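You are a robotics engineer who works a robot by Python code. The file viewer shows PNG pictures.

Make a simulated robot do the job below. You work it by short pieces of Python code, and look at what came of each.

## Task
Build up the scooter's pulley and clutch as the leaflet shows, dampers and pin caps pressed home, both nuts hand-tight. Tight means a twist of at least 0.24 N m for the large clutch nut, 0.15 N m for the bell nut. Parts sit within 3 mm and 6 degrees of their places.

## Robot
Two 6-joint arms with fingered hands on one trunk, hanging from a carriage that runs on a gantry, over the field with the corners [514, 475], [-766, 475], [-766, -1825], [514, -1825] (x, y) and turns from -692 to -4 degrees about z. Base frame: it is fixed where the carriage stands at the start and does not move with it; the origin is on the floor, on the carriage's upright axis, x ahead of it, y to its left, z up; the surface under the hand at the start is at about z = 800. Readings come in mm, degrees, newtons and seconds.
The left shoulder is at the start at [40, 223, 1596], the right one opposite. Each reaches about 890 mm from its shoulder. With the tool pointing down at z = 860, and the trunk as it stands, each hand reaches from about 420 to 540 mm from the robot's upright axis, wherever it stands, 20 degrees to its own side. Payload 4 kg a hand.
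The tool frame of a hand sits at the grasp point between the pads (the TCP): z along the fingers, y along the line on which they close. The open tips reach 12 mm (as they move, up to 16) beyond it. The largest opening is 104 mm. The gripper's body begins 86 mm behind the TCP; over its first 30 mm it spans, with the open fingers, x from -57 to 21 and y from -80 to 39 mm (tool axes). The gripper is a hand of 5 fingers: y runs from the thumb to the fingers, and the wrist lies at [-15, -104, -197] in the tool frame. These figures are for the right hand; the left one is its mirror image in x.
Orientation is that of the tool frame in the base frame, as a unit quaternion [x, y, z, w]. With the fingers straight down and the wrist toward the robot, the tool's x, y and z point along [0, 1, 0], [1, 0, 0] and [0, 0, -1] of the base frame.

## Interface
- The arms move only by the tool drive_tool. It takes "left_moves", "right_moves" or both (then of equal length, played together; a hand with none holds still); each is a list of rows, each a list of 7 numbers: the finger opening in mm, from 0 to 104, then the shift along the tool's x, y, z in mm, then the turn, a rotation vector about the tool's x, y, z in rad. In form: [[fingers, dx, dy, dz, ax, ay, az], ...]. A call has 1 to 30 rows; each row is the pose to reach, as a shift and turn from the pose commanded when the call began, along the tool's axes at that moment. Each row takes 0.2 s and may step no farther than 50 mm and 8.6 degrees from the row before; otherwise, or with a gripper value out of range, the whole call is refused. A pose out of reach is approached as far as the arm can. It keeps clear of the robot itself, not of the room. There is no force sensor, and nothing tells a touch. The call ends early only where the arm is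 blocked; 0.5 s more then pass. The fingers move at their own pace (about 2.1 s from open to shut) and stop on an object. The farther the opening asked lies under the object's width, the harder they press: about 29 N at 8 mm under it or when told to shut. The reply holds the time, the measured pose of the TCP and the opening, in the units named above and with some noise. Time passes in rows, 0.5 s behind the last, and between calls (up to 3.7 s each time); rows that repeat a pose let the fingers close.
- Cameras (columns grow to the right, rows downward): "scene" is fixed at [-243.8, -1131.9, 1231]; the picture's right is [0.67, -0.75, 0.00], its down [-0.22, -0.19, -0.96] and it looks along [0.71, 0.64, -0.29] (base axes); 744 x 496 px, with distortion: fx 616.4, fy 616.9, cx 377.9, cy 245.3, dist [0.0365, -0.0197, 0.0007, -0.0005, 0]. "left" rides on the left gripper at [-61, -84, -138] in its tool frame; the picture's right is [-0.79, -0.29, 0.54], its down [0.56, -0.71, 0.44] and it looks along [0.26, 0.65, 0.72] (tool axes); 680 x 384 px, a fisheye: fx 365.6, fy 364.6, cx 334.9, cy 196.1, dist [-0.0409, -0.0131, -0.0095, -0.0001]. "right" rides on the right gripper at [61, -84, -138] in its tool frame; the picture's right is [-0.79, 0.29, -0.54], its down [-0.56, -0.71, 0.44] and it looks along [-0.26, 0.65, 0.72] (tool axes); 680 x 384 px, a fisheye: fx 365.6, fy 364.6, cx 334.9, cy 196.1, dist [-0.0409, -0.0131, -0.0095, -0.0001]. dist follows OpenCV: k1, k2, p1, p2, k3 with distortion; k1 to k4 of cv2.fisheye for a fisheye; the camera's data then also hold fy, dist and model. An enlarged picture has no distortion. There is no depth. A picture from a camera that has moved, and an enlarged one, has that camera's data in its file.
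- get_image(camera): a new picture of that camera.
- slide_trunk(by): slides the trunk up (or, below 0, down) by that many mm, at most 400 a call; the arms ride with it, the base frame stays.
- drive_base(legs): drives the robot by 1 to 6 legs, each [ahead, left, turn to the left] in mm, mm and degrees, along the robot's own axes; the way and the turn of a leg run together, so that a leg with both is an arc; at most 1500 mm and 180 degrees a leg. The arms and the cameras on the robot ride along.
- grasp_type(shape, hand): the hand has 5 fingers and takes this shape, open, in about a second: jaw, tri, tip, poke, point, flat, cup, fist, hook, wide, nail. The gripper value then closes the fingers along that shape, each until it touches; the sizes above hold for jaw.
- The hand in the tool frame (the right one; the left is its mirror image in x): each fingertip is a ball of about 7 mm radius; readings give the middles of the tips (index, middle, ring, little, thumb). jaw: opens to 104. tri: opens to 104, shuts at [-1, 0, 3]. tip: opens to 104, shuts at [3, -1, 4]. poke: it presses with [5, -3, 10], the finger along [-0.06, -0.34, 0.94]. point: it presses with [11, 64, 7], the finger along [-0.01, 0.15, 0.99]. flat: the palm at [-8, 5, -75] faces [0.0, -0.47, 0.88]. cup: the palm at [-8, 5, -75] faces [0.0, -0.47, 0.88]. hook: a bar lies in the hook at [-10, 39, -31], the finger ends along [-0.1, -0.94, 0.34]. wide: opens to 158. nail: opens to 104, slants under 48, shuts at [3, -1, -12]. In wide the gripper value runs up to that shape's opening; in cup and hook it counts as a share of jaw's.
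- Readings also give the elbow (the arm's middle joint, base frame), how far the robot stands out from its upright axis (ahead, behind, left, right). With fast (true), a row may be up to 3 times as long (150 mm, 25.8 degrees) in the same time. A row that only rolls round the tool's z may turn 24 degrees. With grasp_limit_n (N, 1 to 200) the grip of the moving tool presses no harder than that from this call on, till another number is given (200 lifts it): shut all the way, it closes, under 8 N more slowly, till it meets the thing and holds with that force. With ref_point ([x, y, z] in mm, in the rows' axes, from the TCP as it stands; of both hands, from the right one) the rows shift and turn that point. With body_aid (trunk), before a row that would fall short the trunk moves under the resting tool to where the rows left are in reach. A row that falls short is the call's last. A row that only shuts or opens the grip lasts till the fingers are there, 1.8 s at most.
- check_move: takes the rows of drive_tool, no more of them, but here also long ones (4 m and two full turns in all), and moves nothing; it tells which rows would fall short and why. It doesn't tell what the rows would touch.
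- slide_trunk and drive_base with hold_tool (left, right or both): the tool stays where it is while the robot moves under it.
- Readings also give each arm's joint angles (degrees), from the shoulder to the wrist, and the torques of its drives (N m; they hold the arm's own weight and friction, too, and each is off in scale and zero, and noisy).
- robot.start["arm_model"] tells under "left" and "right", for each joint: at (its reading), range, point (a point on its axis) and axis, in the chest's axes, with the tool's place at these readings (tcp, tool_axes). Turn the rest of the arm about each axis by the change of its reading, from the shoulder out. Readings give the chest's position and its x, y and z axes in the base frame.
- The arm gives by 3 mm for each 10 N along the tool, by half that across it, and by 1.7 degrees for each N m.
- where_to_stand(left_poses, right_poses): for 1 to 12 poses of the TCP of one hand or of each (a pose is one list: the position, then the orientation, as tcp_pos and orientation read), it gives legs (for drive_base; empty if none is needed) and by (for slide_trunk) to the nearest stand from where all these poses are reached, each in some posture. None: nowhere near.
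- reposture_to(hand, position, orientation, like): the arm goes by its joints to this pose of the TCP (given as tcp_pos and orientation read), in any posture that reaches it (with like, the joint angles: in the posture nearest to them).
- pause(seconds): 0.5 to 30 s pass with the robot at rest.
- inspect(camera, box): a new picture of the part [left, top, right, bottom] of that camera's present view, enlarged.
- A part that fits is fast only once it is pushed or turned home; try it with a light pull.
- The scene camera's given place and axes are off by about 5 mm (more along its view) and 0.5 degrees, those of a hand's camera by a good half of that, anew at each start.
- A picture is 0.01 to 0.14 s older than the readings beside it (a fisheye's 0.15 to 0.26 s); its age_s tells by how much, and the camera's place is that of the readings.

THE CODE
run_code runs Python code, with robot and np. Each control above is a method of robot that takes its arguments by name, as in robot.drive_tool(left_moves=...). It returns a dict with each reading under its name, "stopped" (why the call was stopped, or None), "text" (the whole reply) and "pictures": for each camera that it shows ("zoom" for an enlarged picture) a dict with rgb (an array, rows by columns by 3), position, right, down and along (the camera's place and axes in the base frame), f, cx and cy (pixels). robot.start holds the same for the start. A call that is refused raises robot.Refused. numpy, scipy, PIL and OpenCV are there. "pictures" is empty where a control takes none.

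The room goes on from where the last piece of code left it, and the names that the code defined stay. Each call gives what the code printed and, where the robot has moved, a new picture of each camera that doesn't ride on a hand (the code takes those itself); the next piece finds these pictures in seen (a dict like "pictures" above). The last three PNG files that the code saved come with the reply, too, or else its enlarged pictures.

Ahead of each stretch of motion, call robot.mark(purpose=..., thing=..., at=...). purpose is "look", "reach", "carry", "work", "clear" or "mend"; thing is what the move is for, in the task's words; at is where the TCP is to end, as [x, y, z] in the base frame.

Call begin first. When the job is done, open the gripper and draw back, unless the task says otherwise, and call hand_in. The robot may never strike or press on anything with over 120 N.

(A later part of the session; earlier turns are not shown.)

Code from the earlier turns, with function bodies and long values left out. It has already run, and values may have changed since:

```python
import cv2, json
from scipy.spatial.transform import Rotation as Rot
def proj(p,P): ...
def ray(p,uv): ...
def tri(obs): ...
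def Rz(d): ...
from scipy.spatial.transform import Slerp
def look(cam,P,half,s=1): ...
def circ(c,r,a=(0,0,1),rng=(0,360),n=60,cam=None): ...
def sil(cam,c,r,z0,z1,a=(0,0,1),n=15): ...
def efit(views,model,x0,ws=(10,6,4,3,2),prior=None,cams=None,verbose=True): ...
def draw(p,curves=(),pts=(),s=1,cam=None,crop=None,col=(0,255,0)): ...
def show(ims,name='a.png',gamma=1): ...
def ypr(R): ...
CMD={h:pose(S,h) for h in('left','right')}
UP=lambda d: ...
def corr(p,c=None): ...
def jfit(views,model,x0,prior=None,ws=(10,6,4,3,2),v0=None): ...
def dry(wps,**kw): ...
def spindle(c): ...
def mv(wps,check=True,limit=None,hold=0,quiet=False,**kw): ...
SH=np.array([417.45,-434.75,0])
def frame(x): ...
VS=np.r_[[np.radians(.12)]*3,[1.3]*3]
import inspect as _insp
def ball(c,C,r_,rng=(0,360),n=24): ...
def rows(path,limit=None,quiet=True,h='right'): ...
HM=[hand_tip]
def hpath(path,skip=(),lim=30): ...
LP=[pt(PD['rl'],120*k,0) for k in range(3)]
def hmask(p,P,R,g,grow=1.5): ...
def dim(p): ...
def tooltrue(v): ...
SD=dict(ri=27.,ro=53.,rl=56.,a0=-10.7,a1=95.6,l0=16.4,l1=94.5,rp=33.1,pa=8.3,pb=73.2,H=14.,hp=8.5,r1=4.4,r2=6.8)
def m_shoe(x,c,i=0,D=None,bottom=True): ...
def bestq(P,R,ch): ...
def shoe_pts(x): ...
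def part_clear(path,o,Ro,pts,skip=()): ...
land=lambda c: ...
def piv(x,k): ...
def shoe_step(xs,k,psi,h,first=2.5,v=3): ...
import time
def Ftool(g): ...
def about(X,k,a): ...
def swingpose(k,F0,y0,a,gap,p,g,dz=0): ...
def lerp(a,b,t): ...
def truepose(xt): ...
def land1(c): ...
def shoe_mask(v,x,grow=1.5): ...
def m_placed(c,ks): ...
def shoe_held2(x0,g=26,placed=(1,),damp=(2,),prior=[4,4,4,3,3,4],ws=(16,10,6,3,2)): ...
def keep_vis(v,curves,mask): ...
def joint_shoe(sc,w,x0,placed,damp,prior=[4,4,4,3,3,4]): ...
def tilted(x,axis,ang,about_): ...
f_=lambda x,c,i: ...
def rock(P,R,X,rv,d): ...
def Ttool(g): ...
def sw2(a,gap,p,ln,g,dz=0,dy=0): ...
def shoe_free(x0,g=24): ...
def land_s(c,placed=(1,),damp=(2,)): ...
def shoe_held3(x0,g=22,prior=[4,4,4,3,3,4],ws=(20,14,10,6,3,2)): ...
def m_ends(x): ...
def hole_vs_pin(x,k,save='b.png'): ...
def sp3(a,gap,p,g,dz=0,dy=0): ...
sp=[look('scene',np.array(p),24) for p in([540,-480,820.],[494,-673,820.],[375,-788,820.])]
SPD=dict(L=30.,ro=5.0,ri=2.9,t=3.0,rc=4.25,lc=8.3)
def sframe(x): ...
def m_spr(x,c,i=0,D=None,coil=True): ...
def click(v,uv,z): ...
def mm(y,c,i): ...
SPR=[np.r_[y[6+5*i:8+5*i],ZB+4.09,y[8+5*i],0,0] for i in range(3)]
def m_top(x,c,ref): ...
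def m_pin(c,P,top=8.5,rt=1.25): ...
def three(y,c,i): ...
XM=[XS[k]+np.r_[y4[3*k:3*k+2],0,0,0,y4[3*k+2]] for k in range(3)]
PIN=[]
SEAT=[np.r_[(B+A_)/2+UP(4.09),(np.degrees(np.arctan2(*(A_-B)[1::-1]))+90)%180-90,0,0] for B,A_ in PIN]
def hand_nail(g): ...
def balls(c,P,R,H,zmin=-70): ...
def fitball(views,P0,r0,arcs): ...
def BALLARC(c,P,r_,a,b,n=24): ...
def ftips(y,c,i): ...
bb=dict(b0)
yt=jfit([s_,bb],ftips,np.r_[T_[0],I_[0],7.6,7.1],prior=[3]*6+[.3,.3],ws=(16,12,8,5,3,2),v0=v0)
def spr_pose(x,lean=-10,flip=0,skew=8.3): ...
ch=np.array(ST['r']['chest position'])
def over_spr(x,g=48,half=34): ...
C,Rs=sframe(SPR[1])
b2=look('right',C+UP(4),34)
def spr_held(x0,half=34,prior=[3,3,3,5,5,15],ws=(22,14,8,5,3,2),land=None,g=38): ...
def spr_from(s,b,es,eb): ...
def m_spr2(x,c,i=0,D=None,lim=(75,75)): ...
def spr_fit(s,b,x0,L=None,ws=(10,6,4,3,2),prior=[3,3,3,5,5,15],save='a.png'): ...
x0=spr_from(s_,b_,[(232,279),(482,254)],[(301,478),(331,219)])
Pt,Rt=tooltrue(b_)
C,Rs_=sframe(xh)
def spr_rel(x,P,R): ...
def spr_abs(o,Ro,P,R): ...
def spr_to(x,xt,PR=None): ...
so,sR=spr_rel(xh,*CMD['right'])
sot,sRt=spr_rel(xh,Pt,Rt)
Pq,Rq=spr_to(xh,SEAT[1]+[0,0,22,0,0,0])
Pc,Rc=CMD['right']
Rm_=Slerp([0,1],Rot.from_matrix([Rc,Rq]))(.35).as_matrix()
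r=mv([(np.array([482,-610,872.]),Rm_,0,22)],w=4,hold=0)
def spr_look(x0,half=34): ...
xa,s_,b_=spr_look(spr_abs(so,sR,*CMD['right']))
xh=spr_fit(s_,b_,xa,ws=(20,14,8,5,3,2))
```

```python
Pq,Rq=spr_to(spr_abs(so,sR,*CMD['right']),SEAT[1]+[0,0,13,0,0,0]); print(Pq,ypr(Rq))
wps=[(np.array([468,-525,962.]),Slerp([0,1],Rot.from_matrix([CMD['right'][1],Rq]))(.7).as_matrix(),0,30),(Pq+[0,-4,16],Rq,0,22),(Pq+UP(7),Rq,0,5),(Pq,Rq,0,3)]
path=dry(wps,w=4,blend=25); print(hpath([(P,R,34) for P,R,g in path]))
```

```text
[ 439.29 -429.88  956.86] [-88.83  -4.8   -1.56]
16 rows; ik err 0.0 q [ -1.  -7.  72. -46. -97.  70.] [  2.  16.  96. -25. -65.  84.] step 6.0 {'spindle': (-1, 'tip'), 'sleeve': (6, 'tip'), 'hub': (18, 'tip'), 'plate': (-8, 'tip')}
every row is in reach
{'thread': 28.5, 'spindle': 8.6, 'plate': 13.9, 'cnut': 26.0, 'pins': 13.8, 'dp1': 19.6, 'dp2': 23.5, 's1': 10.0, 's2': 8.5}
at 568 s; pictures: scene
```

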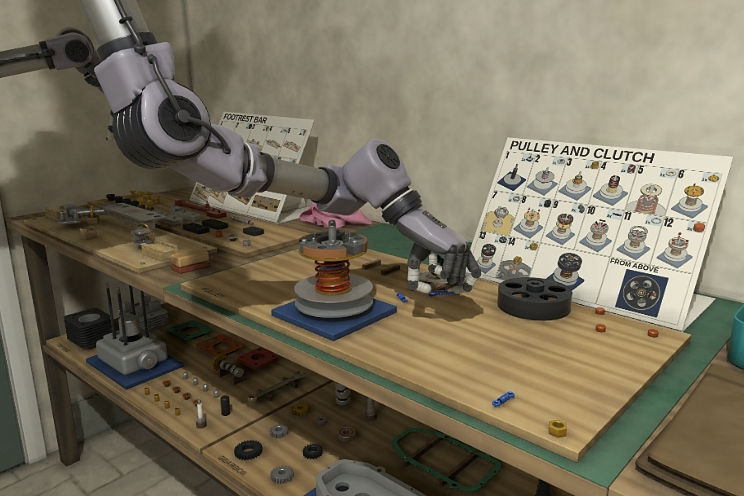

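```python
r=rows(path+path[-1:],quiet=False); print(r['right_fingertips'])
def m_shoes(c,ks=(0,1,2)):
    o=[]
    for k in ks:
        x=XM[k]; o+=m_shoe(x,c,0,dict(SD,ref=x),bottom=False)[1:6]; pt=frame(x)[2]
        for a in(SD['pa'],SD['pb']): o+=m_pin(c,pt(SD['rp'],a))
        o+=sil(c,LP[k],3.98,15,19,n=8)
    return o+spindle(c)+sil(c,SH,6,946,968)
X=SEAT[1][:3]+UP(6); s_=look('scene',X,26); b_=look('right',X,48); b_['vp']=np.zeros(6); Pt,Rt=tooltrue(b_); xg=spr_abs(sot,sRt,Pt,Rt); print(xg)
show([draw(s_,m_spr(xg,corr(s_))),draw(b_,m_spr(xg,corr(b_))+m_shoes(corr(b_)))],'a.png',.7); show([s_,b_],'b.png',.7)
```

```text
t=571.0  [ 438.2 -431.3  956.6] ypr [-88.45  -4.72  -1.54] | -cmd [-1.09 -1.42 -0.26] [ 0.02 -0.08  0.39] w 31.8 q [ -1  -7   0  94 -46 -94  84] cz 1472.3
[[8.0, 22.2, -11.1], [-9.8, -2.9, -57.1], [-26.4, -4.6, -64.1], [-42.3, -9.2, -68.8], [-0.5, -25.2, -13.2]]
[ 444.97 -428.74  963.56  -75.14   -0.03    0.17]
at 571 s; pictures: scene, a.png, b.png
```

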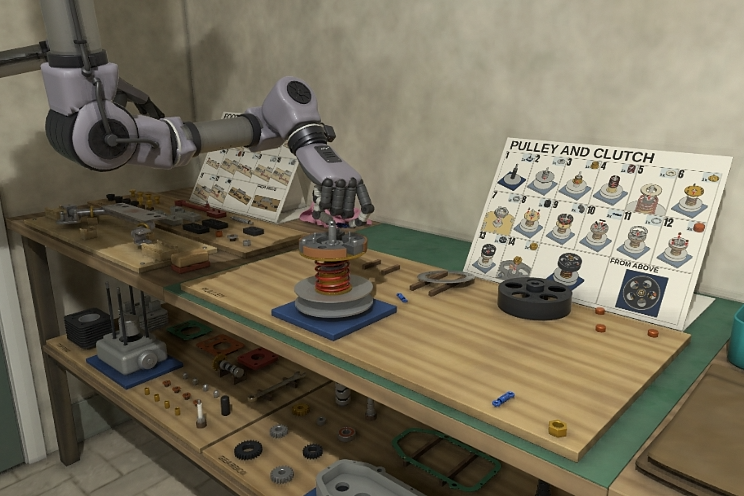

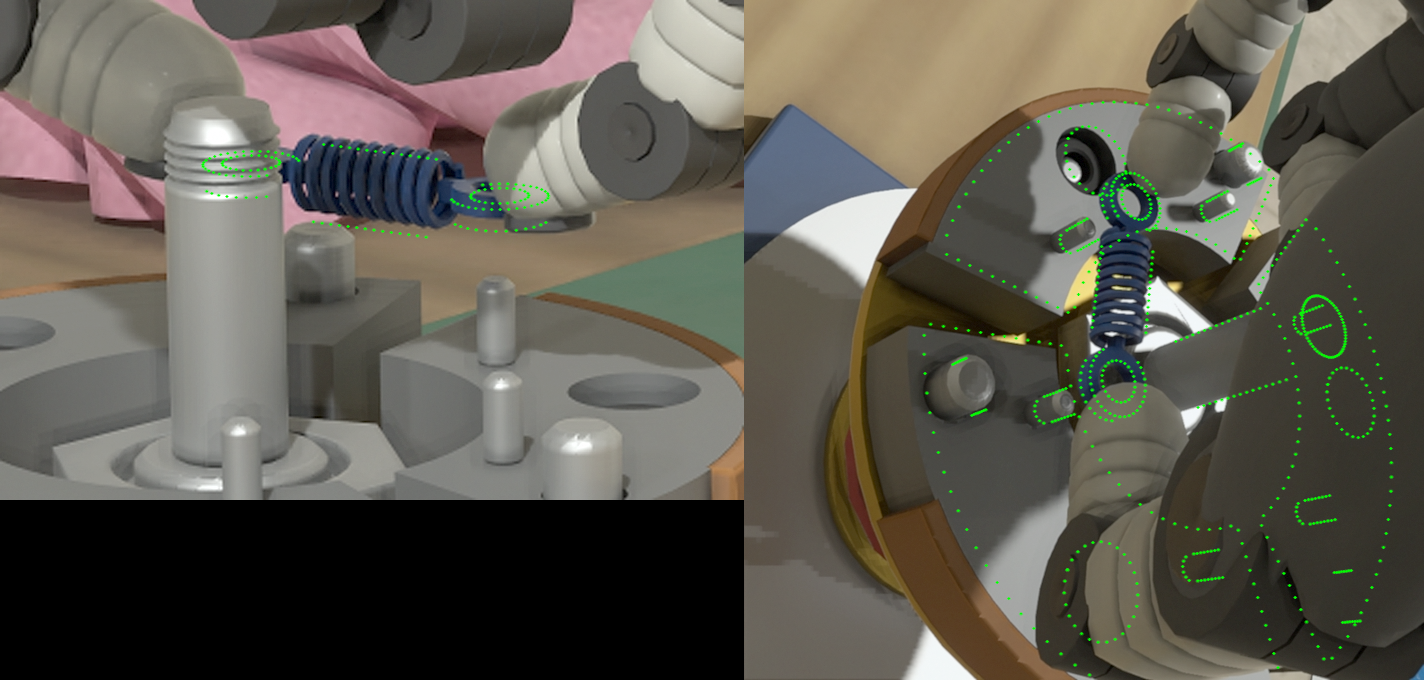

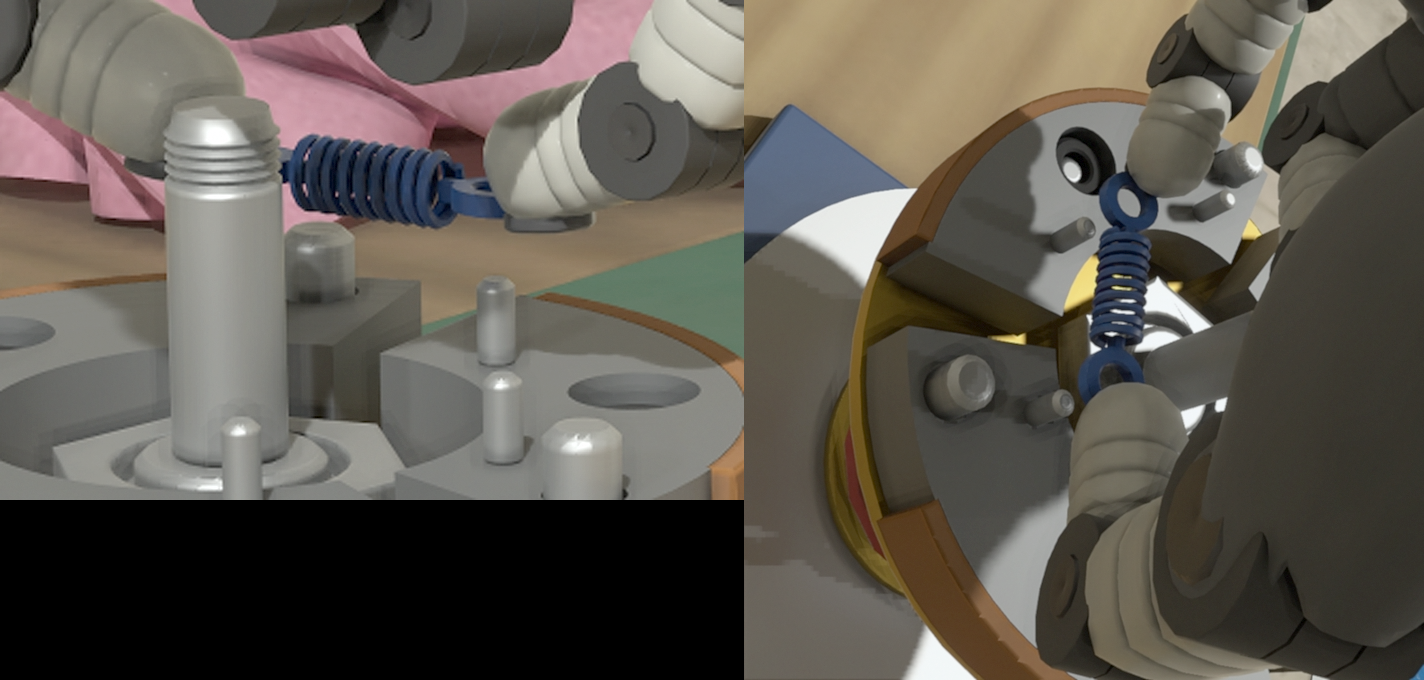

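```python
def hull_mask(v,sets):
    c=corr(v); m=np.zeros(v['rgb'].shape[:2],np.uint8)
    for S_ in sets:
        U=proj(c,np.vstack(S_))
        if abs(U).max()<1e4: cv2.fillConvexPoly(m,cv2.convexHull(U.astype(np.int32)),1)
    return m>0
def spr_mask(v,x,grow=1):
    c=corr(v); C,R=sframe(x)
    return hull_mask(v,[[ball(c,C+R[:,0]*s,4.2+grow) for s in(-7,7)]]+[[circ(C+R[:,0]*s+R[:,2]*z,5.2+grow,R[:,2]) for z in(-1.3-grow,1.3+grow)] for s in(-15,15)])
def scene_hand_mask(sc,Pt,Rt,g,X,grow=1.5,margin=0):
    c=corr(sc); H=HM[0](g); H=H[(H[:,2]>-100)&(H[:,3]>3)]; Y=H[:,:3]@Rt.T+Pt; dX=np.linalg.norm(X-c['position'])
    return hull_mask(sc,[[ball(c,y_,r_+grow)] for y_,r_ in zip(Y,H[:,3]) if np.linalg.norm(y_-c['position'])<dX+margin])
DONE=[]
def m_pin2(c,P): return m_pin(c,P)+[circ(P+UP(8.45),1.15,n=14)]
def spr_seat(k,g=34,save='a.png',prior=[2,2,2,3,3,6]):
    X=SEAT[k][:3]+UP(5); s=look('scene',X,24); b=look('right',X,40); b['vp']=np.zeros(6); Pt,Rt=tooltrue(b); xg=spr_abs(sot,sRt,Pt,Rt)
    hm=lambda Pt,Rt:hmask(b,Pt-Rt@[.3,-1.9,-.3],Rt,g-3,1.2); old=np.zeros((680,680),bool)[:b['rgb'].shape[0],:b['rgb'].shape[1]]
    for xd in DONE: old=old|spr_mask(b,xd)
    b['mask']=hm(Pt,Rt)|spr_mask(b,xg,1.5)|old; L=keep_vis(b,m_shoes(corr(b)),b['mask'])
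    jfit([b],lambda _,c,i:L,[0.],ws=(22,14,10,6,4,3,2)); Pt,Rt=tooltrue(b); xg=spr_abs(sot,sRt,Pt,Rt); b['mask']=hm(Pt,Rt)|old
    D=dict(SPD,ref=xg); xa=efit([b],lambda x,c,i:m_spr2(x,c,i,D),xg,prior=[2,2,1,4,3,6],ws=(10,6,3,2),verbose=False); o,Ro=spr_rel(xa,Pt,Rt); print('moved in grip',o-sot,np.degrees(Rot.from_matrix(Ro@sRt.T).as_rotvec()))
    cs=corr(s); s['mask']=scene_hand_mask(s,Pt,Rt,g-3,X,1,-5)
    if np.linalg.norm(SH[:2]-cs['position'][:2])<np.linalg.norm(X[:2]-cs['position'][:2]): s['mask']|=hull_mask(s,[[circ(SH+UP(z),6.6) for z in(940,979.5)]])
    L=keep_vis(b,m_shoes(corr(b)),b['mask']|spr_mask(b,xa,.7)); L=[q for q in L if min(np.linalg.norm((q.mean(0)-p)[:2]) for p in PIN[k])>3]
    D=dict(SPD,ref=xa); vis=[]
    for v in(s,b):
        mk=v['mask']|spr_mask(v,xa,.4); vis.append([keep_vis(v,m_pin(corr(v),p),mk) for p in PIN[k]])
    def f(y,c,i): return m_spr2(y[:6],c,i,D)+[q+np.r_[y[6+2*j:8+2*j],0] for j in(0,1) for q in vis[i][j]]+(L if i else [])
    v0=b['vp'].copy(); b['vp']=np.zeros(6); y=jfit([s,b],f,np.r_[xa,0,0,0,0],prior=prior+[.25]*4,ws=(8,5,4,3,2),v0=v0); x=y[:6]
    Pt,Rt=tooltrue(b); print('true-cmd',Pt-CMD['right'][0]); show([draw(dim(v),f(y,corr(v),i)) for i,v in enumerate((s,b))],save,.7)
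    C,R=sframe(x); P2=[p+np.r_[y[6+2*j:8+2*j],0] for j,p in enumerate(PIN[k])]; Rs=Rz(SEAT[k][3]); P2.sort(key=lambda p:p@R[:,0])
    for sg,p in zip((-1,1),P2): print('thumb eye' if sg<0 else 'index eye','(along, across, bottom over pin top)',Rs.T@(C+R[:,0]*15*sg-R[:,2]*1.24-p-UP(8.5)))
    d=P2[1]-P2[0]; print('rise',round(x[4],1),'roll',round(x[5],1),'chord',round(np.linalg.norm(d),2))
    return x,np.r_[(P2[0]+P2[1])/2+UP(4.09),np.degrees(np.arctan2(d[1],d[0])),0,0],s,b
xh,xt,s_,b_=spr_seat(1); print(xh,xt)
```

```text
fit [ 0.    0.    0.   -0.    1.46 -0.05  1.17] ['76% in, med 0.38']
moved in grip [0.27 0.12 0.36] [-1.29 -2.06 -0.82]
fit [ 443.82 -429.96  963.75  -74.37    0.48   -2.13    0.09   -0.03   -0.04    0.09   -0.      0.     -0.      1.37   -0.08    1.1 ] ['37% in, med 0.52', '80% in, med 0.35']
true-cmd [-1.86 -0.38  0.14]
thumb eye (along, across, bottom over pin top) [ 1.9  -2.5   7.17]
index eye (along, across, bottom over pin top) [ 2.07 -2.    7.42]
rise 0.5 roll -2.1 chord 29.82
[ 443.82 -429.96  963.75  -74.37    0.48   -2.13] [ 445.46 -427.5   950.8   -75.32    0.      0.  ]
at 571 s; pictures: a.png
```

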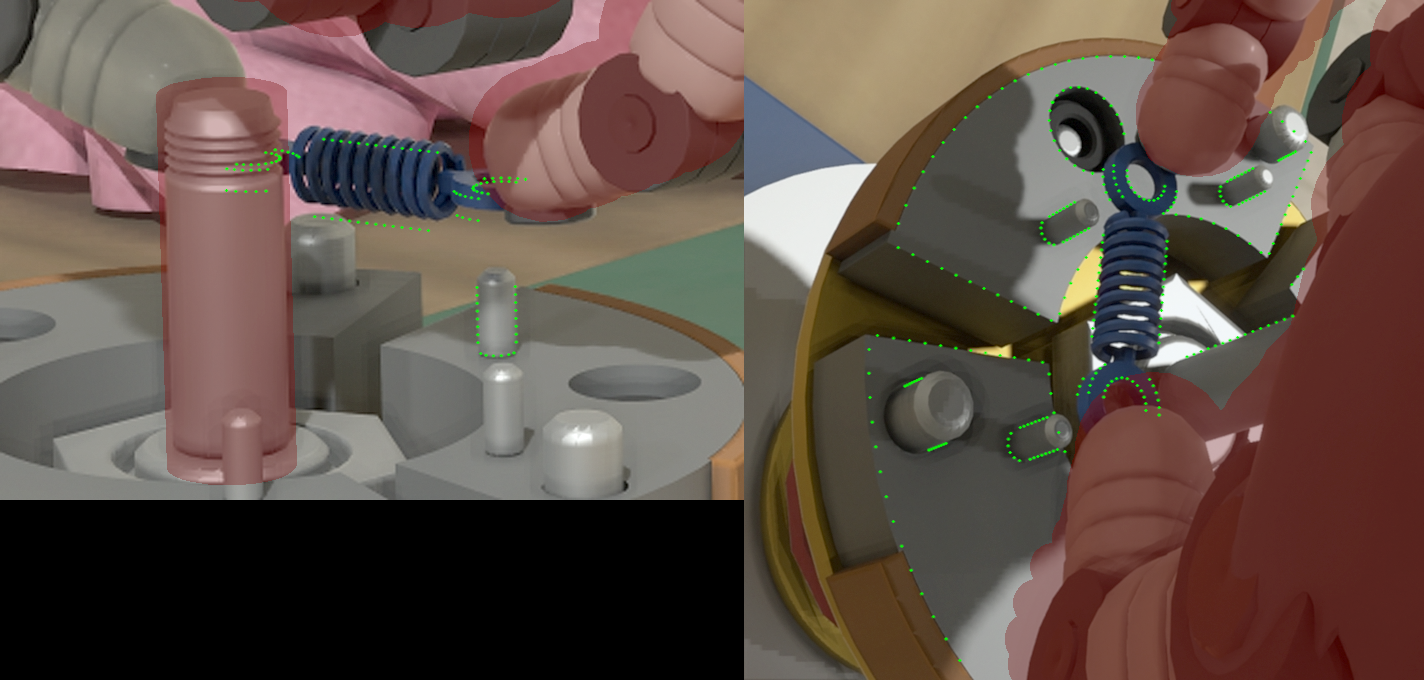

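```python
def blue(v):
    im=cv2.GaussianBlur(v['rgb'].astype(np.float32),(0,0),.8); b=(im[...,2]-im[...,0])/(im.sum(2)+30); return np.clip((b-.03)/.09,0,1)
def _fill(shape,U,val=255,m=None):
    m=np.zeros(shape,np.uint8) if m is None else m; cv2.fillConvexPoly(m,cv2.convexHull(np.round(U*16).astype(np.int32)),val,cv2.LINE_AA,4); return m
SB=dict(ro=5.18,rh=2.55,t=2.48,rc=4.0,lc=8.3)
_T=np.radians(np.arange(0,360,10))
def spr_render(x,c,box,D=SB):
    C,R=sframe(x); u,v,A=R.T; sh=(box[3]-box[1],box[2]-box[0]); pj=lambda P:proj(c,P)-box[:2]; ring=np.outer(np.cos(_T),u)+np.outer(np.sin(_T),v); out=np.zeros(sh,np.float32)
    for s in(-15,15):
        E=C+u*s; o=_fill(sh,pj(np.vstack([E+A*z*(D['t']/2-.1)+D['ro']*ring for z in(-1,1)])))/255.
        h=np.minimum(*[_fill(sh,pj(E+A*z*(D['t']/2-.35)+D['rh']*ring)) for z in(-1,1)])/255.; out=np.maximum(out,o*(1-h))
    rc=np.outer(np.cos(_T),v)+np.outer(np.sin(_T),A)
    return np.maximum(out,_fill(sh,pj(np.vstack([C+u*s+D['rc']*rc for s in(-D['lc'],D['lc'])])))/255.).astype(np.float32)
def spr_obs(v,x,c=None):
    c=c or corr(v); C,R=sframe(x); u=R[:,0]; pp=proj(c,np.array([C-u*22,C+u*22])); sc=c['f']/np.linalg.norm(C-c['position']); Hh,Ww=v['rgb'].shape[:2]
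    box=np.r_[np.maximum(pp.min(0)-9*sc,0),np.minimum(pp.max(0)+9*sc,[Ww,Hh])].astype(int); B=blue(v)
    d=(pp[1]-pp[0])/44; n=int(np.linalg.norm(d)*1.6)+1; K=np.zeros((2*n+1,2*n+1),np.uint8); e=d/np.linalg.norm(d)*n; cv2.line(K,tuple(np.round(n-e).astype(int).tolist()),tuple(np.round(n+e).astype(int).tolist()),1)
    Bc=cv2.morphologyEx(B,cv2.MORPH_CLOSE,K); rc=np.outer(np.cos(_T),R[:,1])+np.outer(np.sin(_T),R[:,2])
    hull=lambda a,b_,r_:_fill(B.shape,proj(c,np.vstack([C+u*s+r_*rc for s in(a,b_)])))>100
    mid=hull(-5.5,5.5,6.3)&~hull(-10,-7,4.6)&~hull(7,10,4.6); B=np.where(mid,Bc,B)
    near=spr_render(x,c,np.array([0,0,Ww,Hh]))>.5; near=cv2.dilate(near.astype(np.uint8),np.ones((int(5*sc)|1,)*2,np.uint8))>0
    Wt=near&~(hull(-9.6,9.6,5.2)&~mid)&~hull(-8,8,2.6)
    if 'mask' in v: Wt&=~v['mask']
    cut=lambda a:a[box[1]:box[3],box[0]:box[2]]
    return cut(B),cut(Wt).astype(np.float32),box,sc
def spr_blue(views,x0,prior=[3,3,3,5,5,8],cams=None,extra=None,sig=(.8,.35,.15),y0=None):
    x=np.r_[x0,[] if y0 is None else y0].astype(float); x00=x.copy(); cams=cams or (lambda y,i,C_=[corr(v) for v in views]:C_[i])
    for s in sig:
        O=[spr_obs(v,x[:6],cams(x,i)) for i,v in enumerate(views)]
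        def f(y):
            out=[]
            for i,(B,Wt,box,sc) in enumerate(O):
                r=cv2.GaussianBlur((spr_render(y[:6],cams(y,i),box,extra(y) if extra else SB)-B)*Wt,(0,0),max(s*sc,.8))[::2,::2].ravel(); out.append(r*np.sqrt(s/.15)*1.5)
            return np.concatenate(out+[(y-x00)/np.array(prior)])
        st=np.r_[[.08]*3,.3,.3,1,[.06]*(len(x)-6)]
        for it in range(4):
            r0=f(x); J=np.array([(f(x+np.eye(len(x))[j]*st[j])-f(x-np.eye(len(x))[j]*st[j]))/(2*st[j]) for j in range(len(x))]).T; x=x-np.linalg.lstsq(J,r0,rcond=None)[0]
    return x
def spr_show(views,x,save='a.png',extra=()):
    ims=[]
    for i,v in enumerate(views):
        Hh,Ww=v['rgb'].shape[:2]; m=(spr_render(x,corr(v),np.array([0,0,Ww,Hh]))>.5).astype(np.uint8); im=np.ascontiguousarray(draw(dim(v) if 'mask' in v else v,extra[i] if extra else ()))
        cs,_=cv2.findContours(m,cv2.RETR_LIST,cv2.CHAIN_APPROX_NONE); cv2.drawContours(im,cs,-1,(255,255,0),1); ims.append(im)
    show(ims,save,.7)
t0=time.time()
for i in(1,2):
    yy=spr_blue([sp[i]],SPR[i],prior=[1,1,.05,2,.2,.2,.5,.5,.5],y0=[5.18,2.55,4.0],extra=lambda y:dict(SB,ro=y[6],rh=y[7],rc=y[8])); print(yy[:6]-SPR[i],yy[6:])
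print(time.time()-t0)
xb=spr_blue([s_,b_],xh); print(xb, xb-xh); spr_show([s_,b_],xb)
show([np.repeat((blue(v)*255).astype(np.uint8)[...,None],3,2) for v in(s_,b_)],'b.png')
```

```text
[ 0.08  0.08 -0.02  0.48 -0.09  0.18] [4.99 2.36 3.89]
[ 0.03  0.05 -0.01  0.4  -0.09  0.07] [5.03 2.49 3.98]
3.580436944961548
[ 444.26 -429.03  964.83  -73.88    0.89   -0.33] [0.43 0.93 1.09 0.49 0.42 1.8 ]
at 571 s; pictures: a.png, b.png
```

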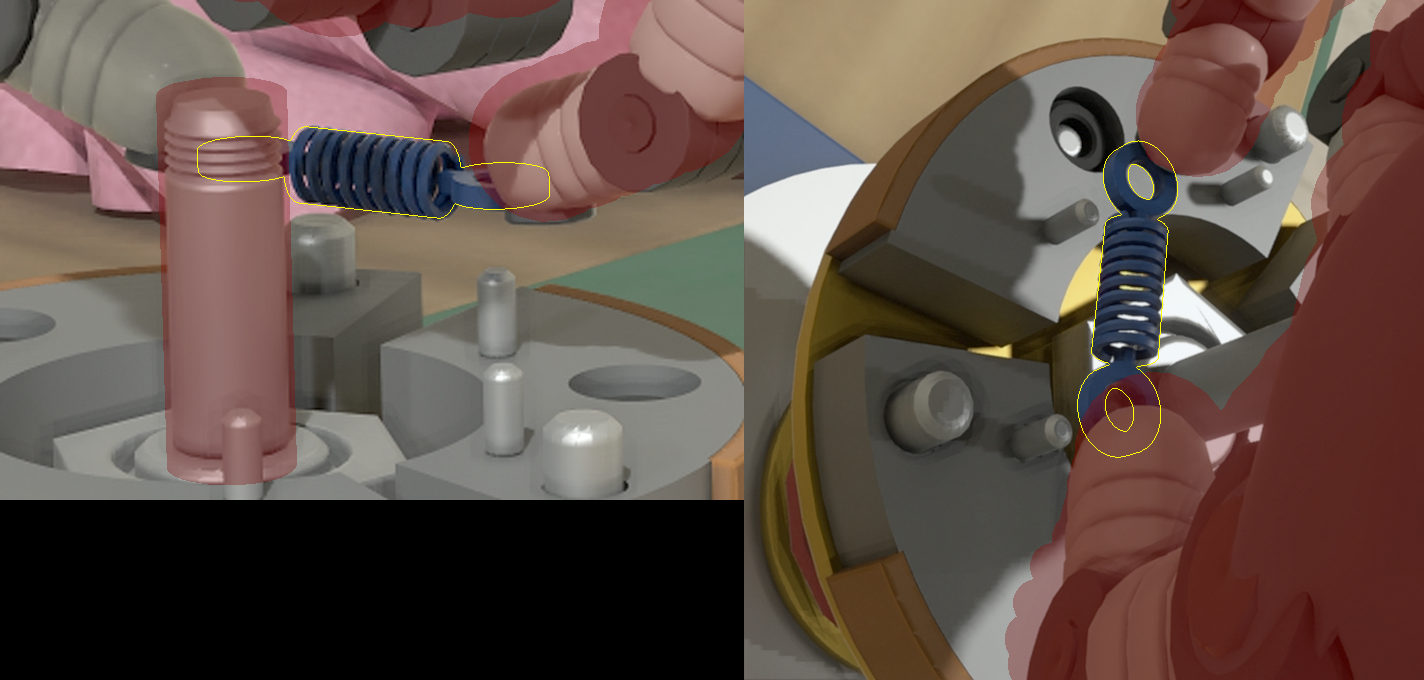

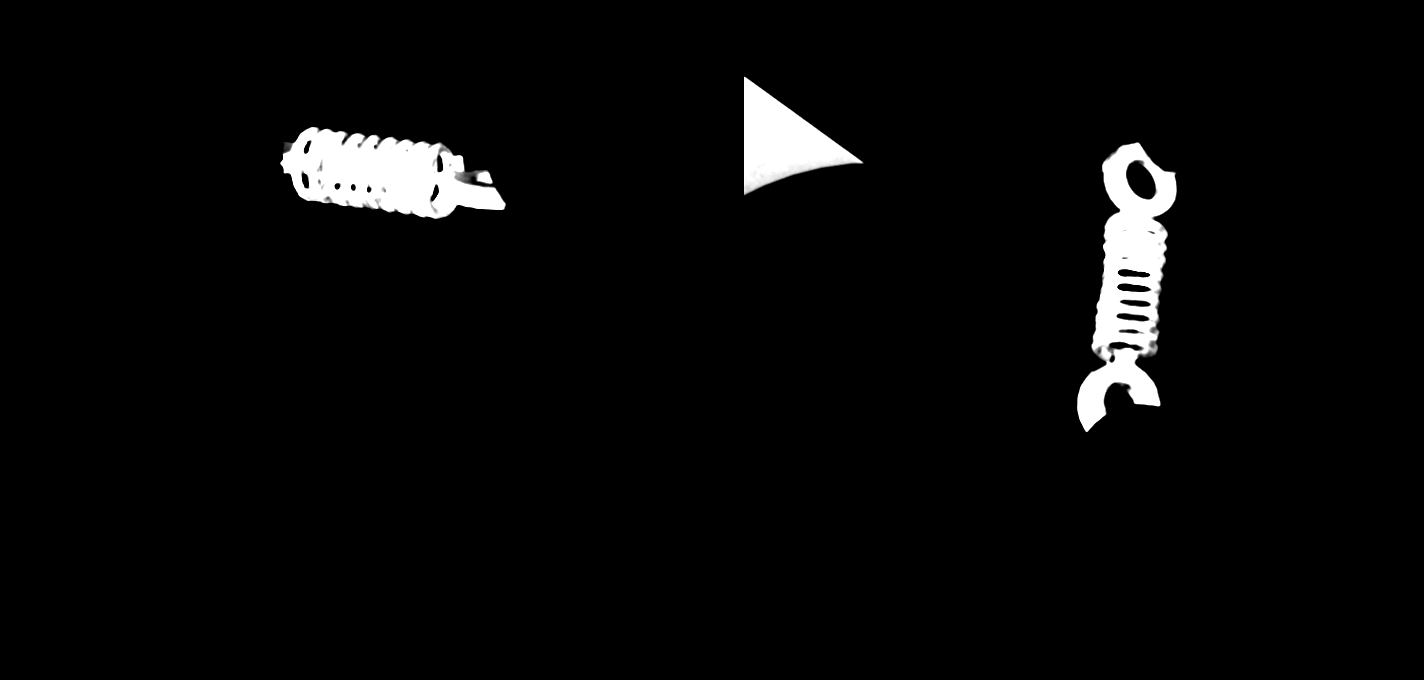

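```python
SB.update(ro=5.05,rh=2.47,rc=3.97)
cb=corr(b_); Pt,Rt=tooltrue(b_)
def sph_from(c,uv,rpx,dist): return c['position']+ray(c,uv)*dist, rpx/c['f']*dist
OCC=[]
for uv,rp,dist in(((1138-744,480),76,143),((1140-744,540),76,138),((1198-744,116),62,174),((1205-744,70),62,174)):
    P,r_=sph_from(cb,uv,rp,dist); OCC.append((Rt.T@(P-Pt),r_)); print(OCC[-1])
def occ_mask(b):
    c=corr(b); Pt,Rt=tooltrue(b); return hull_mask(b,[[ball(c,Rt@OCC[j][0]+Pt,OCC[j][1]+.3) for j in js] for js in((0,1),(2,3))])
z=[look('right',p+UP(5),9) for p in PIN[1]]
for v in z:
    for k_ in('position','right','down','along','vp'): v[k_]=b_[k_]
zs=look('scene',PIN[1][0]+UP(5),9)
show([draw(v,m_pin2(corr(v),p)) for v,p in zip(z,PIN[1])],'a.png',.7); show(draw(zs,m_pin2(corr(zs),PIN[1][0])),'b.png',.7)
```

```text
(array([  2.66, -26.72, -18.83]), 8.439854003261628)
(array([  2.11, -33.63, -22.1 ]), 8.144754212937796)
(array([  6.71,  25.81, -11.61]), 8.377727731614506)
(array([  9.35,  30.58, -14.7 ]), 8.377727731614506)
at 571 s; pictures: a.png, b.png
```

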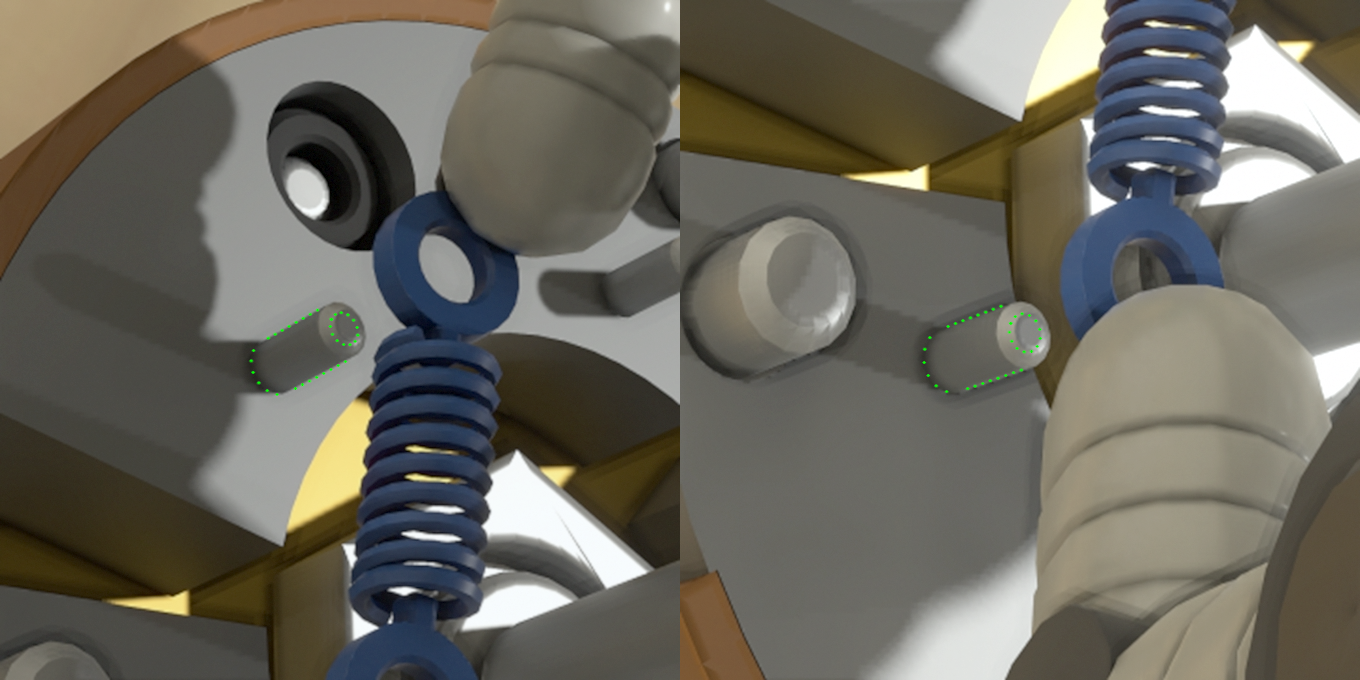

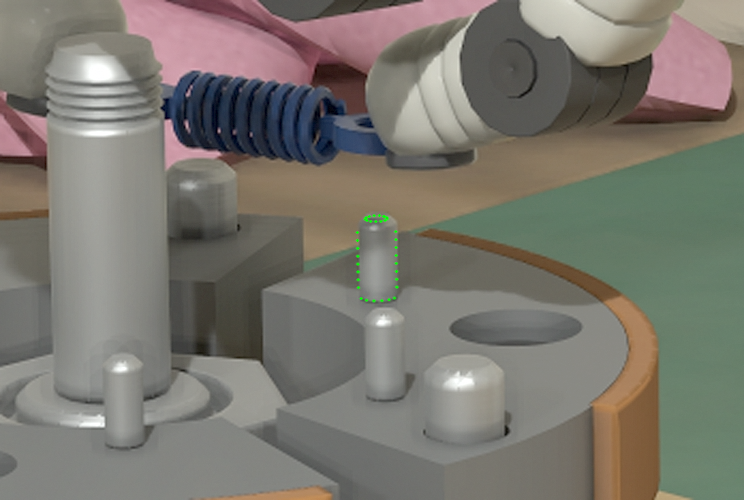

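```python
def spr_seat(k,g=34,save='a.png',prior=[2,2,2,3,3,5]):
    X=SEAT[k][:3]+UP(5); s=look('scene',X,23); b=look('right',X,38); b['vp']=np.zeros(6); Pt,Rt=tooltrue(b); xg=spr_abs(sot,sRt,Pt,Rt)
    old=np.zeros(b['rgb'].shape[:2],bool); olds=np.zeros(s['rgb'].shape[:2],bool)
    for xd in DONE: old=old|spr_mask(b,xd,.7); olds=olds|spr_mask(s,xd,.5)
    hm=hmask(b,Pt-Rt@[.3,-1.9,-.3],Rt,g-3,.5)|occ_mask(b); b['mask']=hm|spr_mask(b,xg,1.2)|old
    L=keep_vis(b,m_shoes(corr(b)),b['mask']); jfit([b],lambda _,c,i:L,[0.],ws=(22,14,10,6,4,3))
    L=keep_vis(b,m_shoes(corr(b)),b['mask']); v0=b['vp'].copy(); b['vp']=np.zeros(6); efv=jfit([b],lambda _,c,i:L,[0.],ws=(3,2),v0=v0)
    Pt,Rt=tooltrue(b); xg=spr_abs(sot,sRt,Pt,Rt); b['mask']=occ_mask(b)|old; print('true-cmd',Pt-CMD['right'][0])
    cs=corr(s); s['mask']=scene_hand_mask(s,Pt,Rt,g-3,X,1,-3)|olds
    C,R=sframe(xg); s['mask']|=hull_mask(s,[[ball(cs,C+R[:,0]*sg*25.5+UP(5.5),9.2)] for sg in(-1,1)])
    for P,r_,z0,z1 in [(SH,6.6,940,979.5)]+[(np.r_[p[:2],0],4.4,946,954.2) for p in LP]+[(np.r_[p[:2],0],2.4,946,955.6) for pp in PIN for p in pp]:
        if np.linalg.norm(P[:2]-cs['position'][:2])<np.linalg.norm(X[:2]-cs['position'][:2])+(16 if r_<3 else 0): s['mask']|=hull_mask(s,[[circ(P+UP(z),r_) for z in(z0,z1)]])
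    if xg[2]<957.5: b['mask']|=hull_mask(b,[[circ(np.r_[p[:2],z],2.3) for z in(xg[2]+1,955.5)] for p in PIN[k] if xg[2]+1<955.2])
    x=spr_blue([s,b],xg,prior=prior,sig=(1.2,.5,.2)); o,Ro=spr_rel(x,Pt,Rt); print('moved in grip',o-sot,np.degrees(Rot.from_matrix(Ro@sRt.T).as_rotvec()))
    spr_show([s,b],x,save,extra=[[q for p in PIN[k] for q in m_pin(cs,p)],L])
    C,R=sframe(x); P2=sorted(PIN[k],key=lambda p:p@R[:,0]); Rs=Rz(SEAT[k][3])
    for sg,p in zip((-1,1),P2): print('thumb eye' if sg<0 else 'index eye','(along, across, bottom over pin top)',Rs.T@(C+R[:,0]*15*sg-R[:,2]*1.24-p-UP(8.5)))
    print('rise',round(x[4],1),'roll',round(x[5],1)); return x,s,b
xh,s_,b_=spr_seat(1); Pt,Rt=tooltrue(b_); sot,sRt=spr_rel(xh,Pt,Rt)
def spr_step(xh,k,h,first=.8,v=2.5,gain=1):
    xt=SEAT[k].copy(); xt[2]=955.21+1.24+h; x_=xh.copy(); x_[5]*=.5; P1,R1=spr_to(x_,xt); Pc,Rc=CMD['right']; P1[:2]=Pc[:2]+gain*(P1-Pc)[:2]; print('step',P1-Pc)
    return mv([(np.r_[P1[:2],max(Pc[2]-max(first,(Pc[2]-P1[2])*.45),P1[2])],R1,0,1.5),(P1,R1,0,v)],blend=.5,w=1.5,hold=1)
```

```text
fit [ 0.    0.    0.   -0.    1.49 -0.01  1.15] ['76% in, med 0.37']
fit [ 0.    0.    0.   -0.    1.32  0.    1.26] ['78% in, med 0.39']
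true-cmd [-1.92 -0.48  0.01]
moved in grip [ 0.9  -0.66 -1.17] [-1.13 -6.06 -0.45]
thumb eye (along, across, bottom over pin top) [ 1.38 -1.82  8.47]
index eye (along, across, bottom over pin top) [ 1.71 -1.44  8.27]
rise -0.4 roll -6.1
at 571 s; pictures: a.png
```

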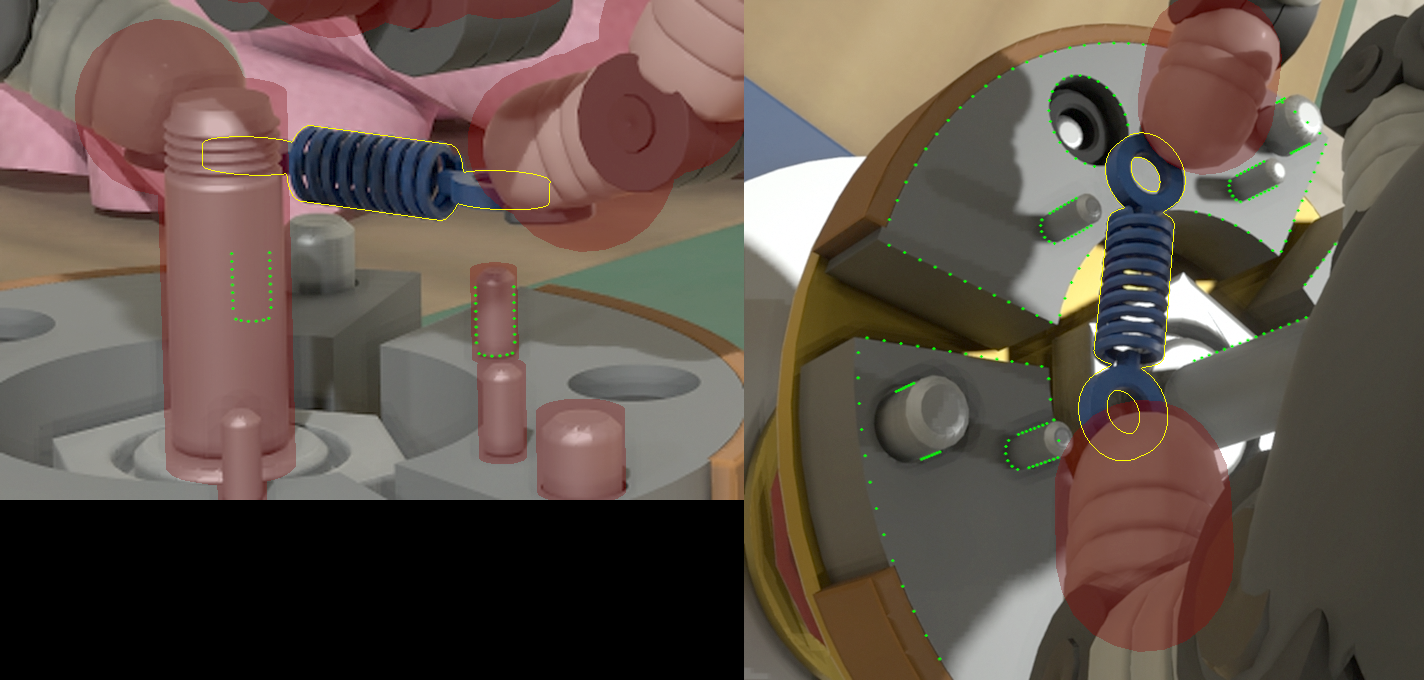

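```python
for v in(bb,b2):
    vv_=dict(v); vv_['mask']=hull_mask(vv_,[[ball(corr(vv_),yt[:3],9)]])
    yy=spr_blue([vv_],SPR[1],prior=[1,1,.3,2,.3,.1,.5,.5,.5],y0=[5.05,2.47,3.97],extra=lambda y:dict(SB,ro=y[6],rh=y[7],rc=y[8])); print(yy[:6]-SPR[1],yy[6:])
for r0 in(-6,0):
    xg=xh.copy(); xg[5]=r0; yy=spr_blue([b_],xg,prior=[.3,.3,.1,2,.5,20,.5,.5,.5],y0=[5.05,2.47,3.97],extra=lambda y:dict(SB,ro=y[6],rh=y[7],rc=y[8])); print(yy)
```

```text
[-0.09 -0.11  0.09  0.5  -0.02  0.  ] [4.85 2.56 3.84]
[ 1.58 -0.61 -0.47  0.36  0.18 -0.08] [4.77 2.65 3.9 ]
[ 444.36 -429.32  964.82  -74.59   -0.19   -2.64    4.98    2.86    3.68]
[ 444.36 -429.34  964.8   -74.59   -0.18   -2.76    4.98    2.86    3.67]
at 571 s; pictures: none, as the robot has not moved
```

```python
xh[5]=-5; r=spr_step(xh,1,2.2); xh,s_,b_=spr_seat(1)
```

```text
step [ 1.41  1.98 -6.38]
t=572.5  [ 440.8 -428.4  949.5] ypr [-89.75  -2.41  -0.8 ] | -cmd [ 0.1  -0.5  -0.98] [ 0.53  0.13 -0.12] w 31.6 q [ -2  -7   0  93 -45 -93  87] cz 1472.3
fit [ 0.    0.    0.   -0.    2.25 -0.66  0.65] ['81% in, med 0.34']
fit [ 0.    0.    0.   -0.    2.22 -0.63  0.68] ['81% in, med 0.38']
true-cmd [-0.99  0.07  0.64]
moved in grip [0.46 0.33 0.74] [-0.49  0.6   1.58]
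thumb eye (along, across, bottom over pin top) [0.1  1.79 2.08]
index eye (along, across, bottom over pin top) [0.41 0.84 2.2 ]
rise 0.2 roll -3.3
at 573 s; pictures: scene, a.png
```

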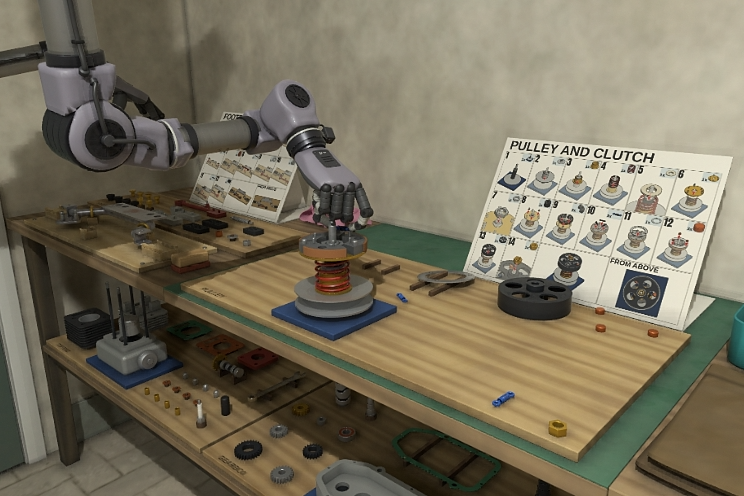

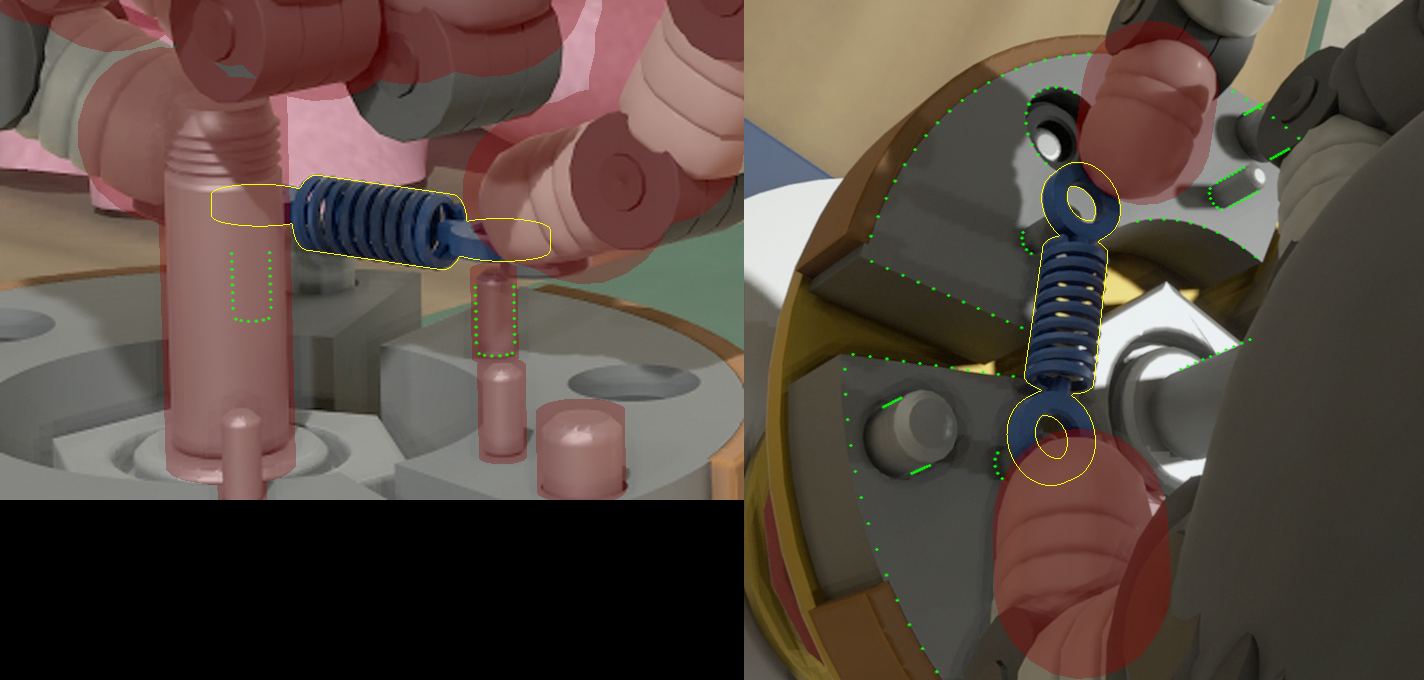

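```python
Pt,Rt=tooltrue(b_); sot,sRt=spr_rel(xh,Pt,Rt)
def spr_fix(xh,k,h,gain=1,rot=True,n=2):
    xt=SEAT[k].copy(); xt[2]=955.21+1.24+h; xt[4:6]=xh[4:6]
    if not rot: xt[3]=xh[3]
    P1,R1=spr_to(xh,xt); Pc,Rc=CMD['right']; P1[:2]=Pc[:2]+gain*(P1-Pc)[:2]; print('step',P1-Pc,round(xt[3]-xh[3],1))
    return rows([lerp((Pc,Rc,0),(P1,R1,0),(i+1)/n) for i in range(n)],quiet=False)
r=spr_fix(xh,1,1.0,gain=.85); xh,s_,b_=spr_seat(1)
```

```text
step [-1.18 -0.25 -1.14] 1.8
t=573.2  [ 440.9 -429.   949.3] ypr [-87.8   -2.31  -1.22] | -cmd [ 1.37 -0.85 -0.05] [0.11 0.04 0.02] w 31.6 q [ -3  -7   0  94 -46 -91  86] cz 1472.3
fit [ 0.   -0.    0.    0.    3.83 -0.88  1.9 ] ['47% in, med 1.08']
fit [ 0.   -0.    0.    0.    3.83 -1.07  1.8 ] ['58% in, med 0.68']
true-cmd [-2.16 -0.81 -0.28]
moved in grip [ 0.31 -0.51 -0.87] [1.01 2.34 0.26]
thumb eye (along, across, bottom over pin top) [-0.07 -0.57  0.92]
index eye (along, across, bottom over pin top) [ 0.25 -0.85  0.97]
rise 0.1 roll -0.7
at 573 s; pictures: scene, a.png
```

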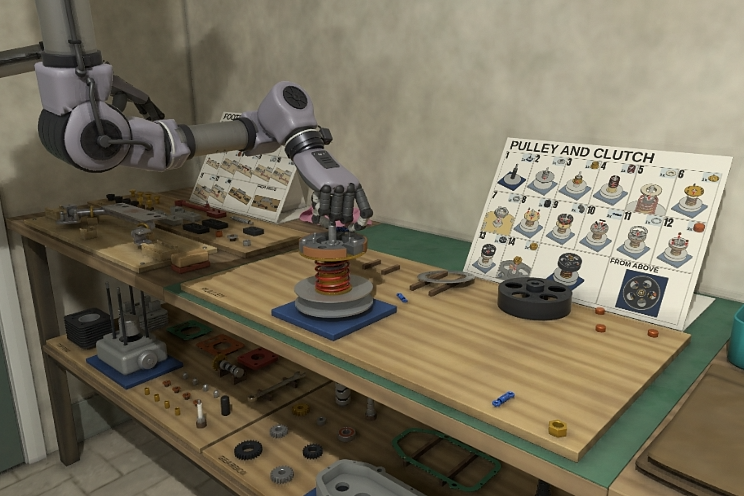

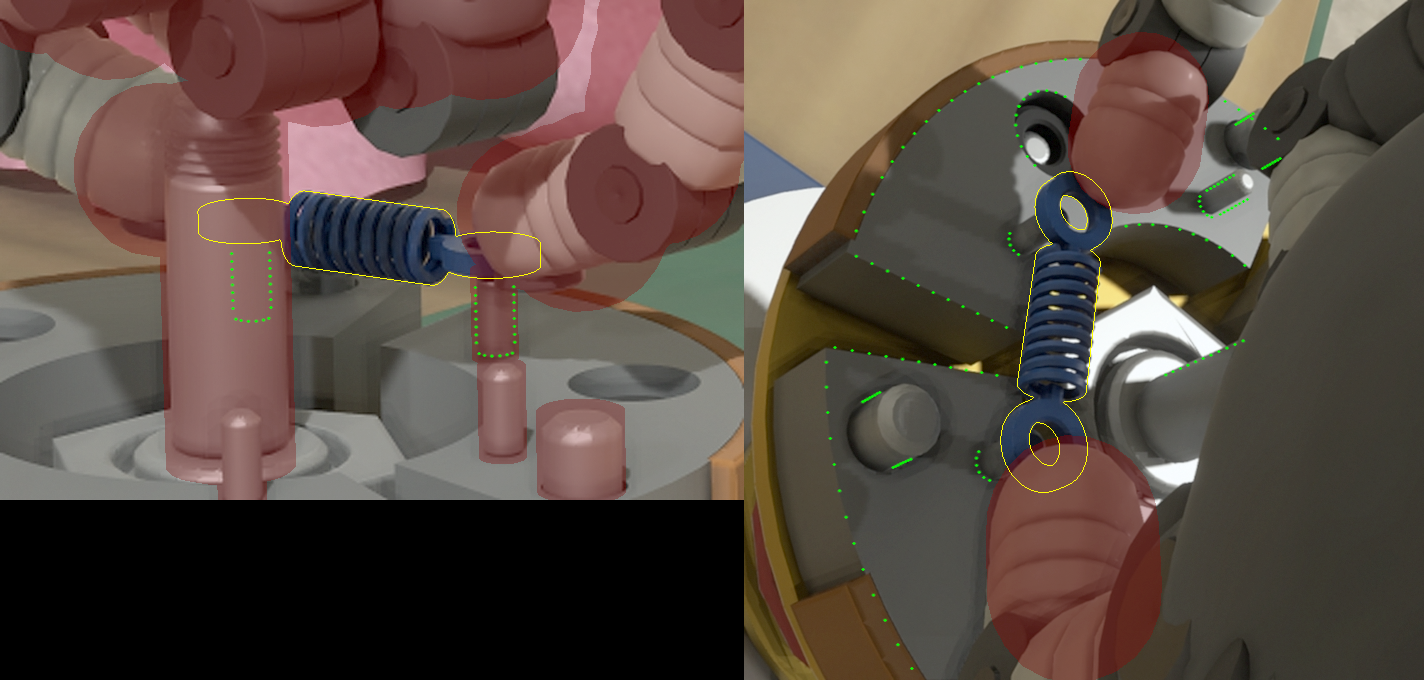

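```python
print(np.array2string(VS,precision=5,suppress_small=False))
src=_insp.getsource(spr_seat).replace("jfit([b],lambda _,c,i:L,[0.],ws=(22,14,10,6,4,3))","jfit([b],lambda _,c,i:L,[0.],ws=(22,16,12,10,8,6,5,4,3))")
exec(src); xh,s_,b_=spr_seat(1)
```

```text
[0.00209 0.00209 0.00209 1.3     1.3     1.3    ]
fit [ 0.   -0.    0.    0.    4.03 -0.93  1.05] ['46% in, med 1.20']
fit [ 0.   -0.    0.    0.    4.02 -1.03  1.26] ['58% in, med 0.73']
true-cmd [-2.13 -0.48  0.16]
moved in grip [ 0.14 -0.26 -0.46] [0.63 1.46 0.13]
thumb eye (along, across, bottom over pin top) [-0.18 -0.76  0.92]
index eye (along, across, bottom over pin top) [ 0.15 -0.95  1.06]
rise 0.3 roll -1.6
at 573 s; pictures: a.png
```

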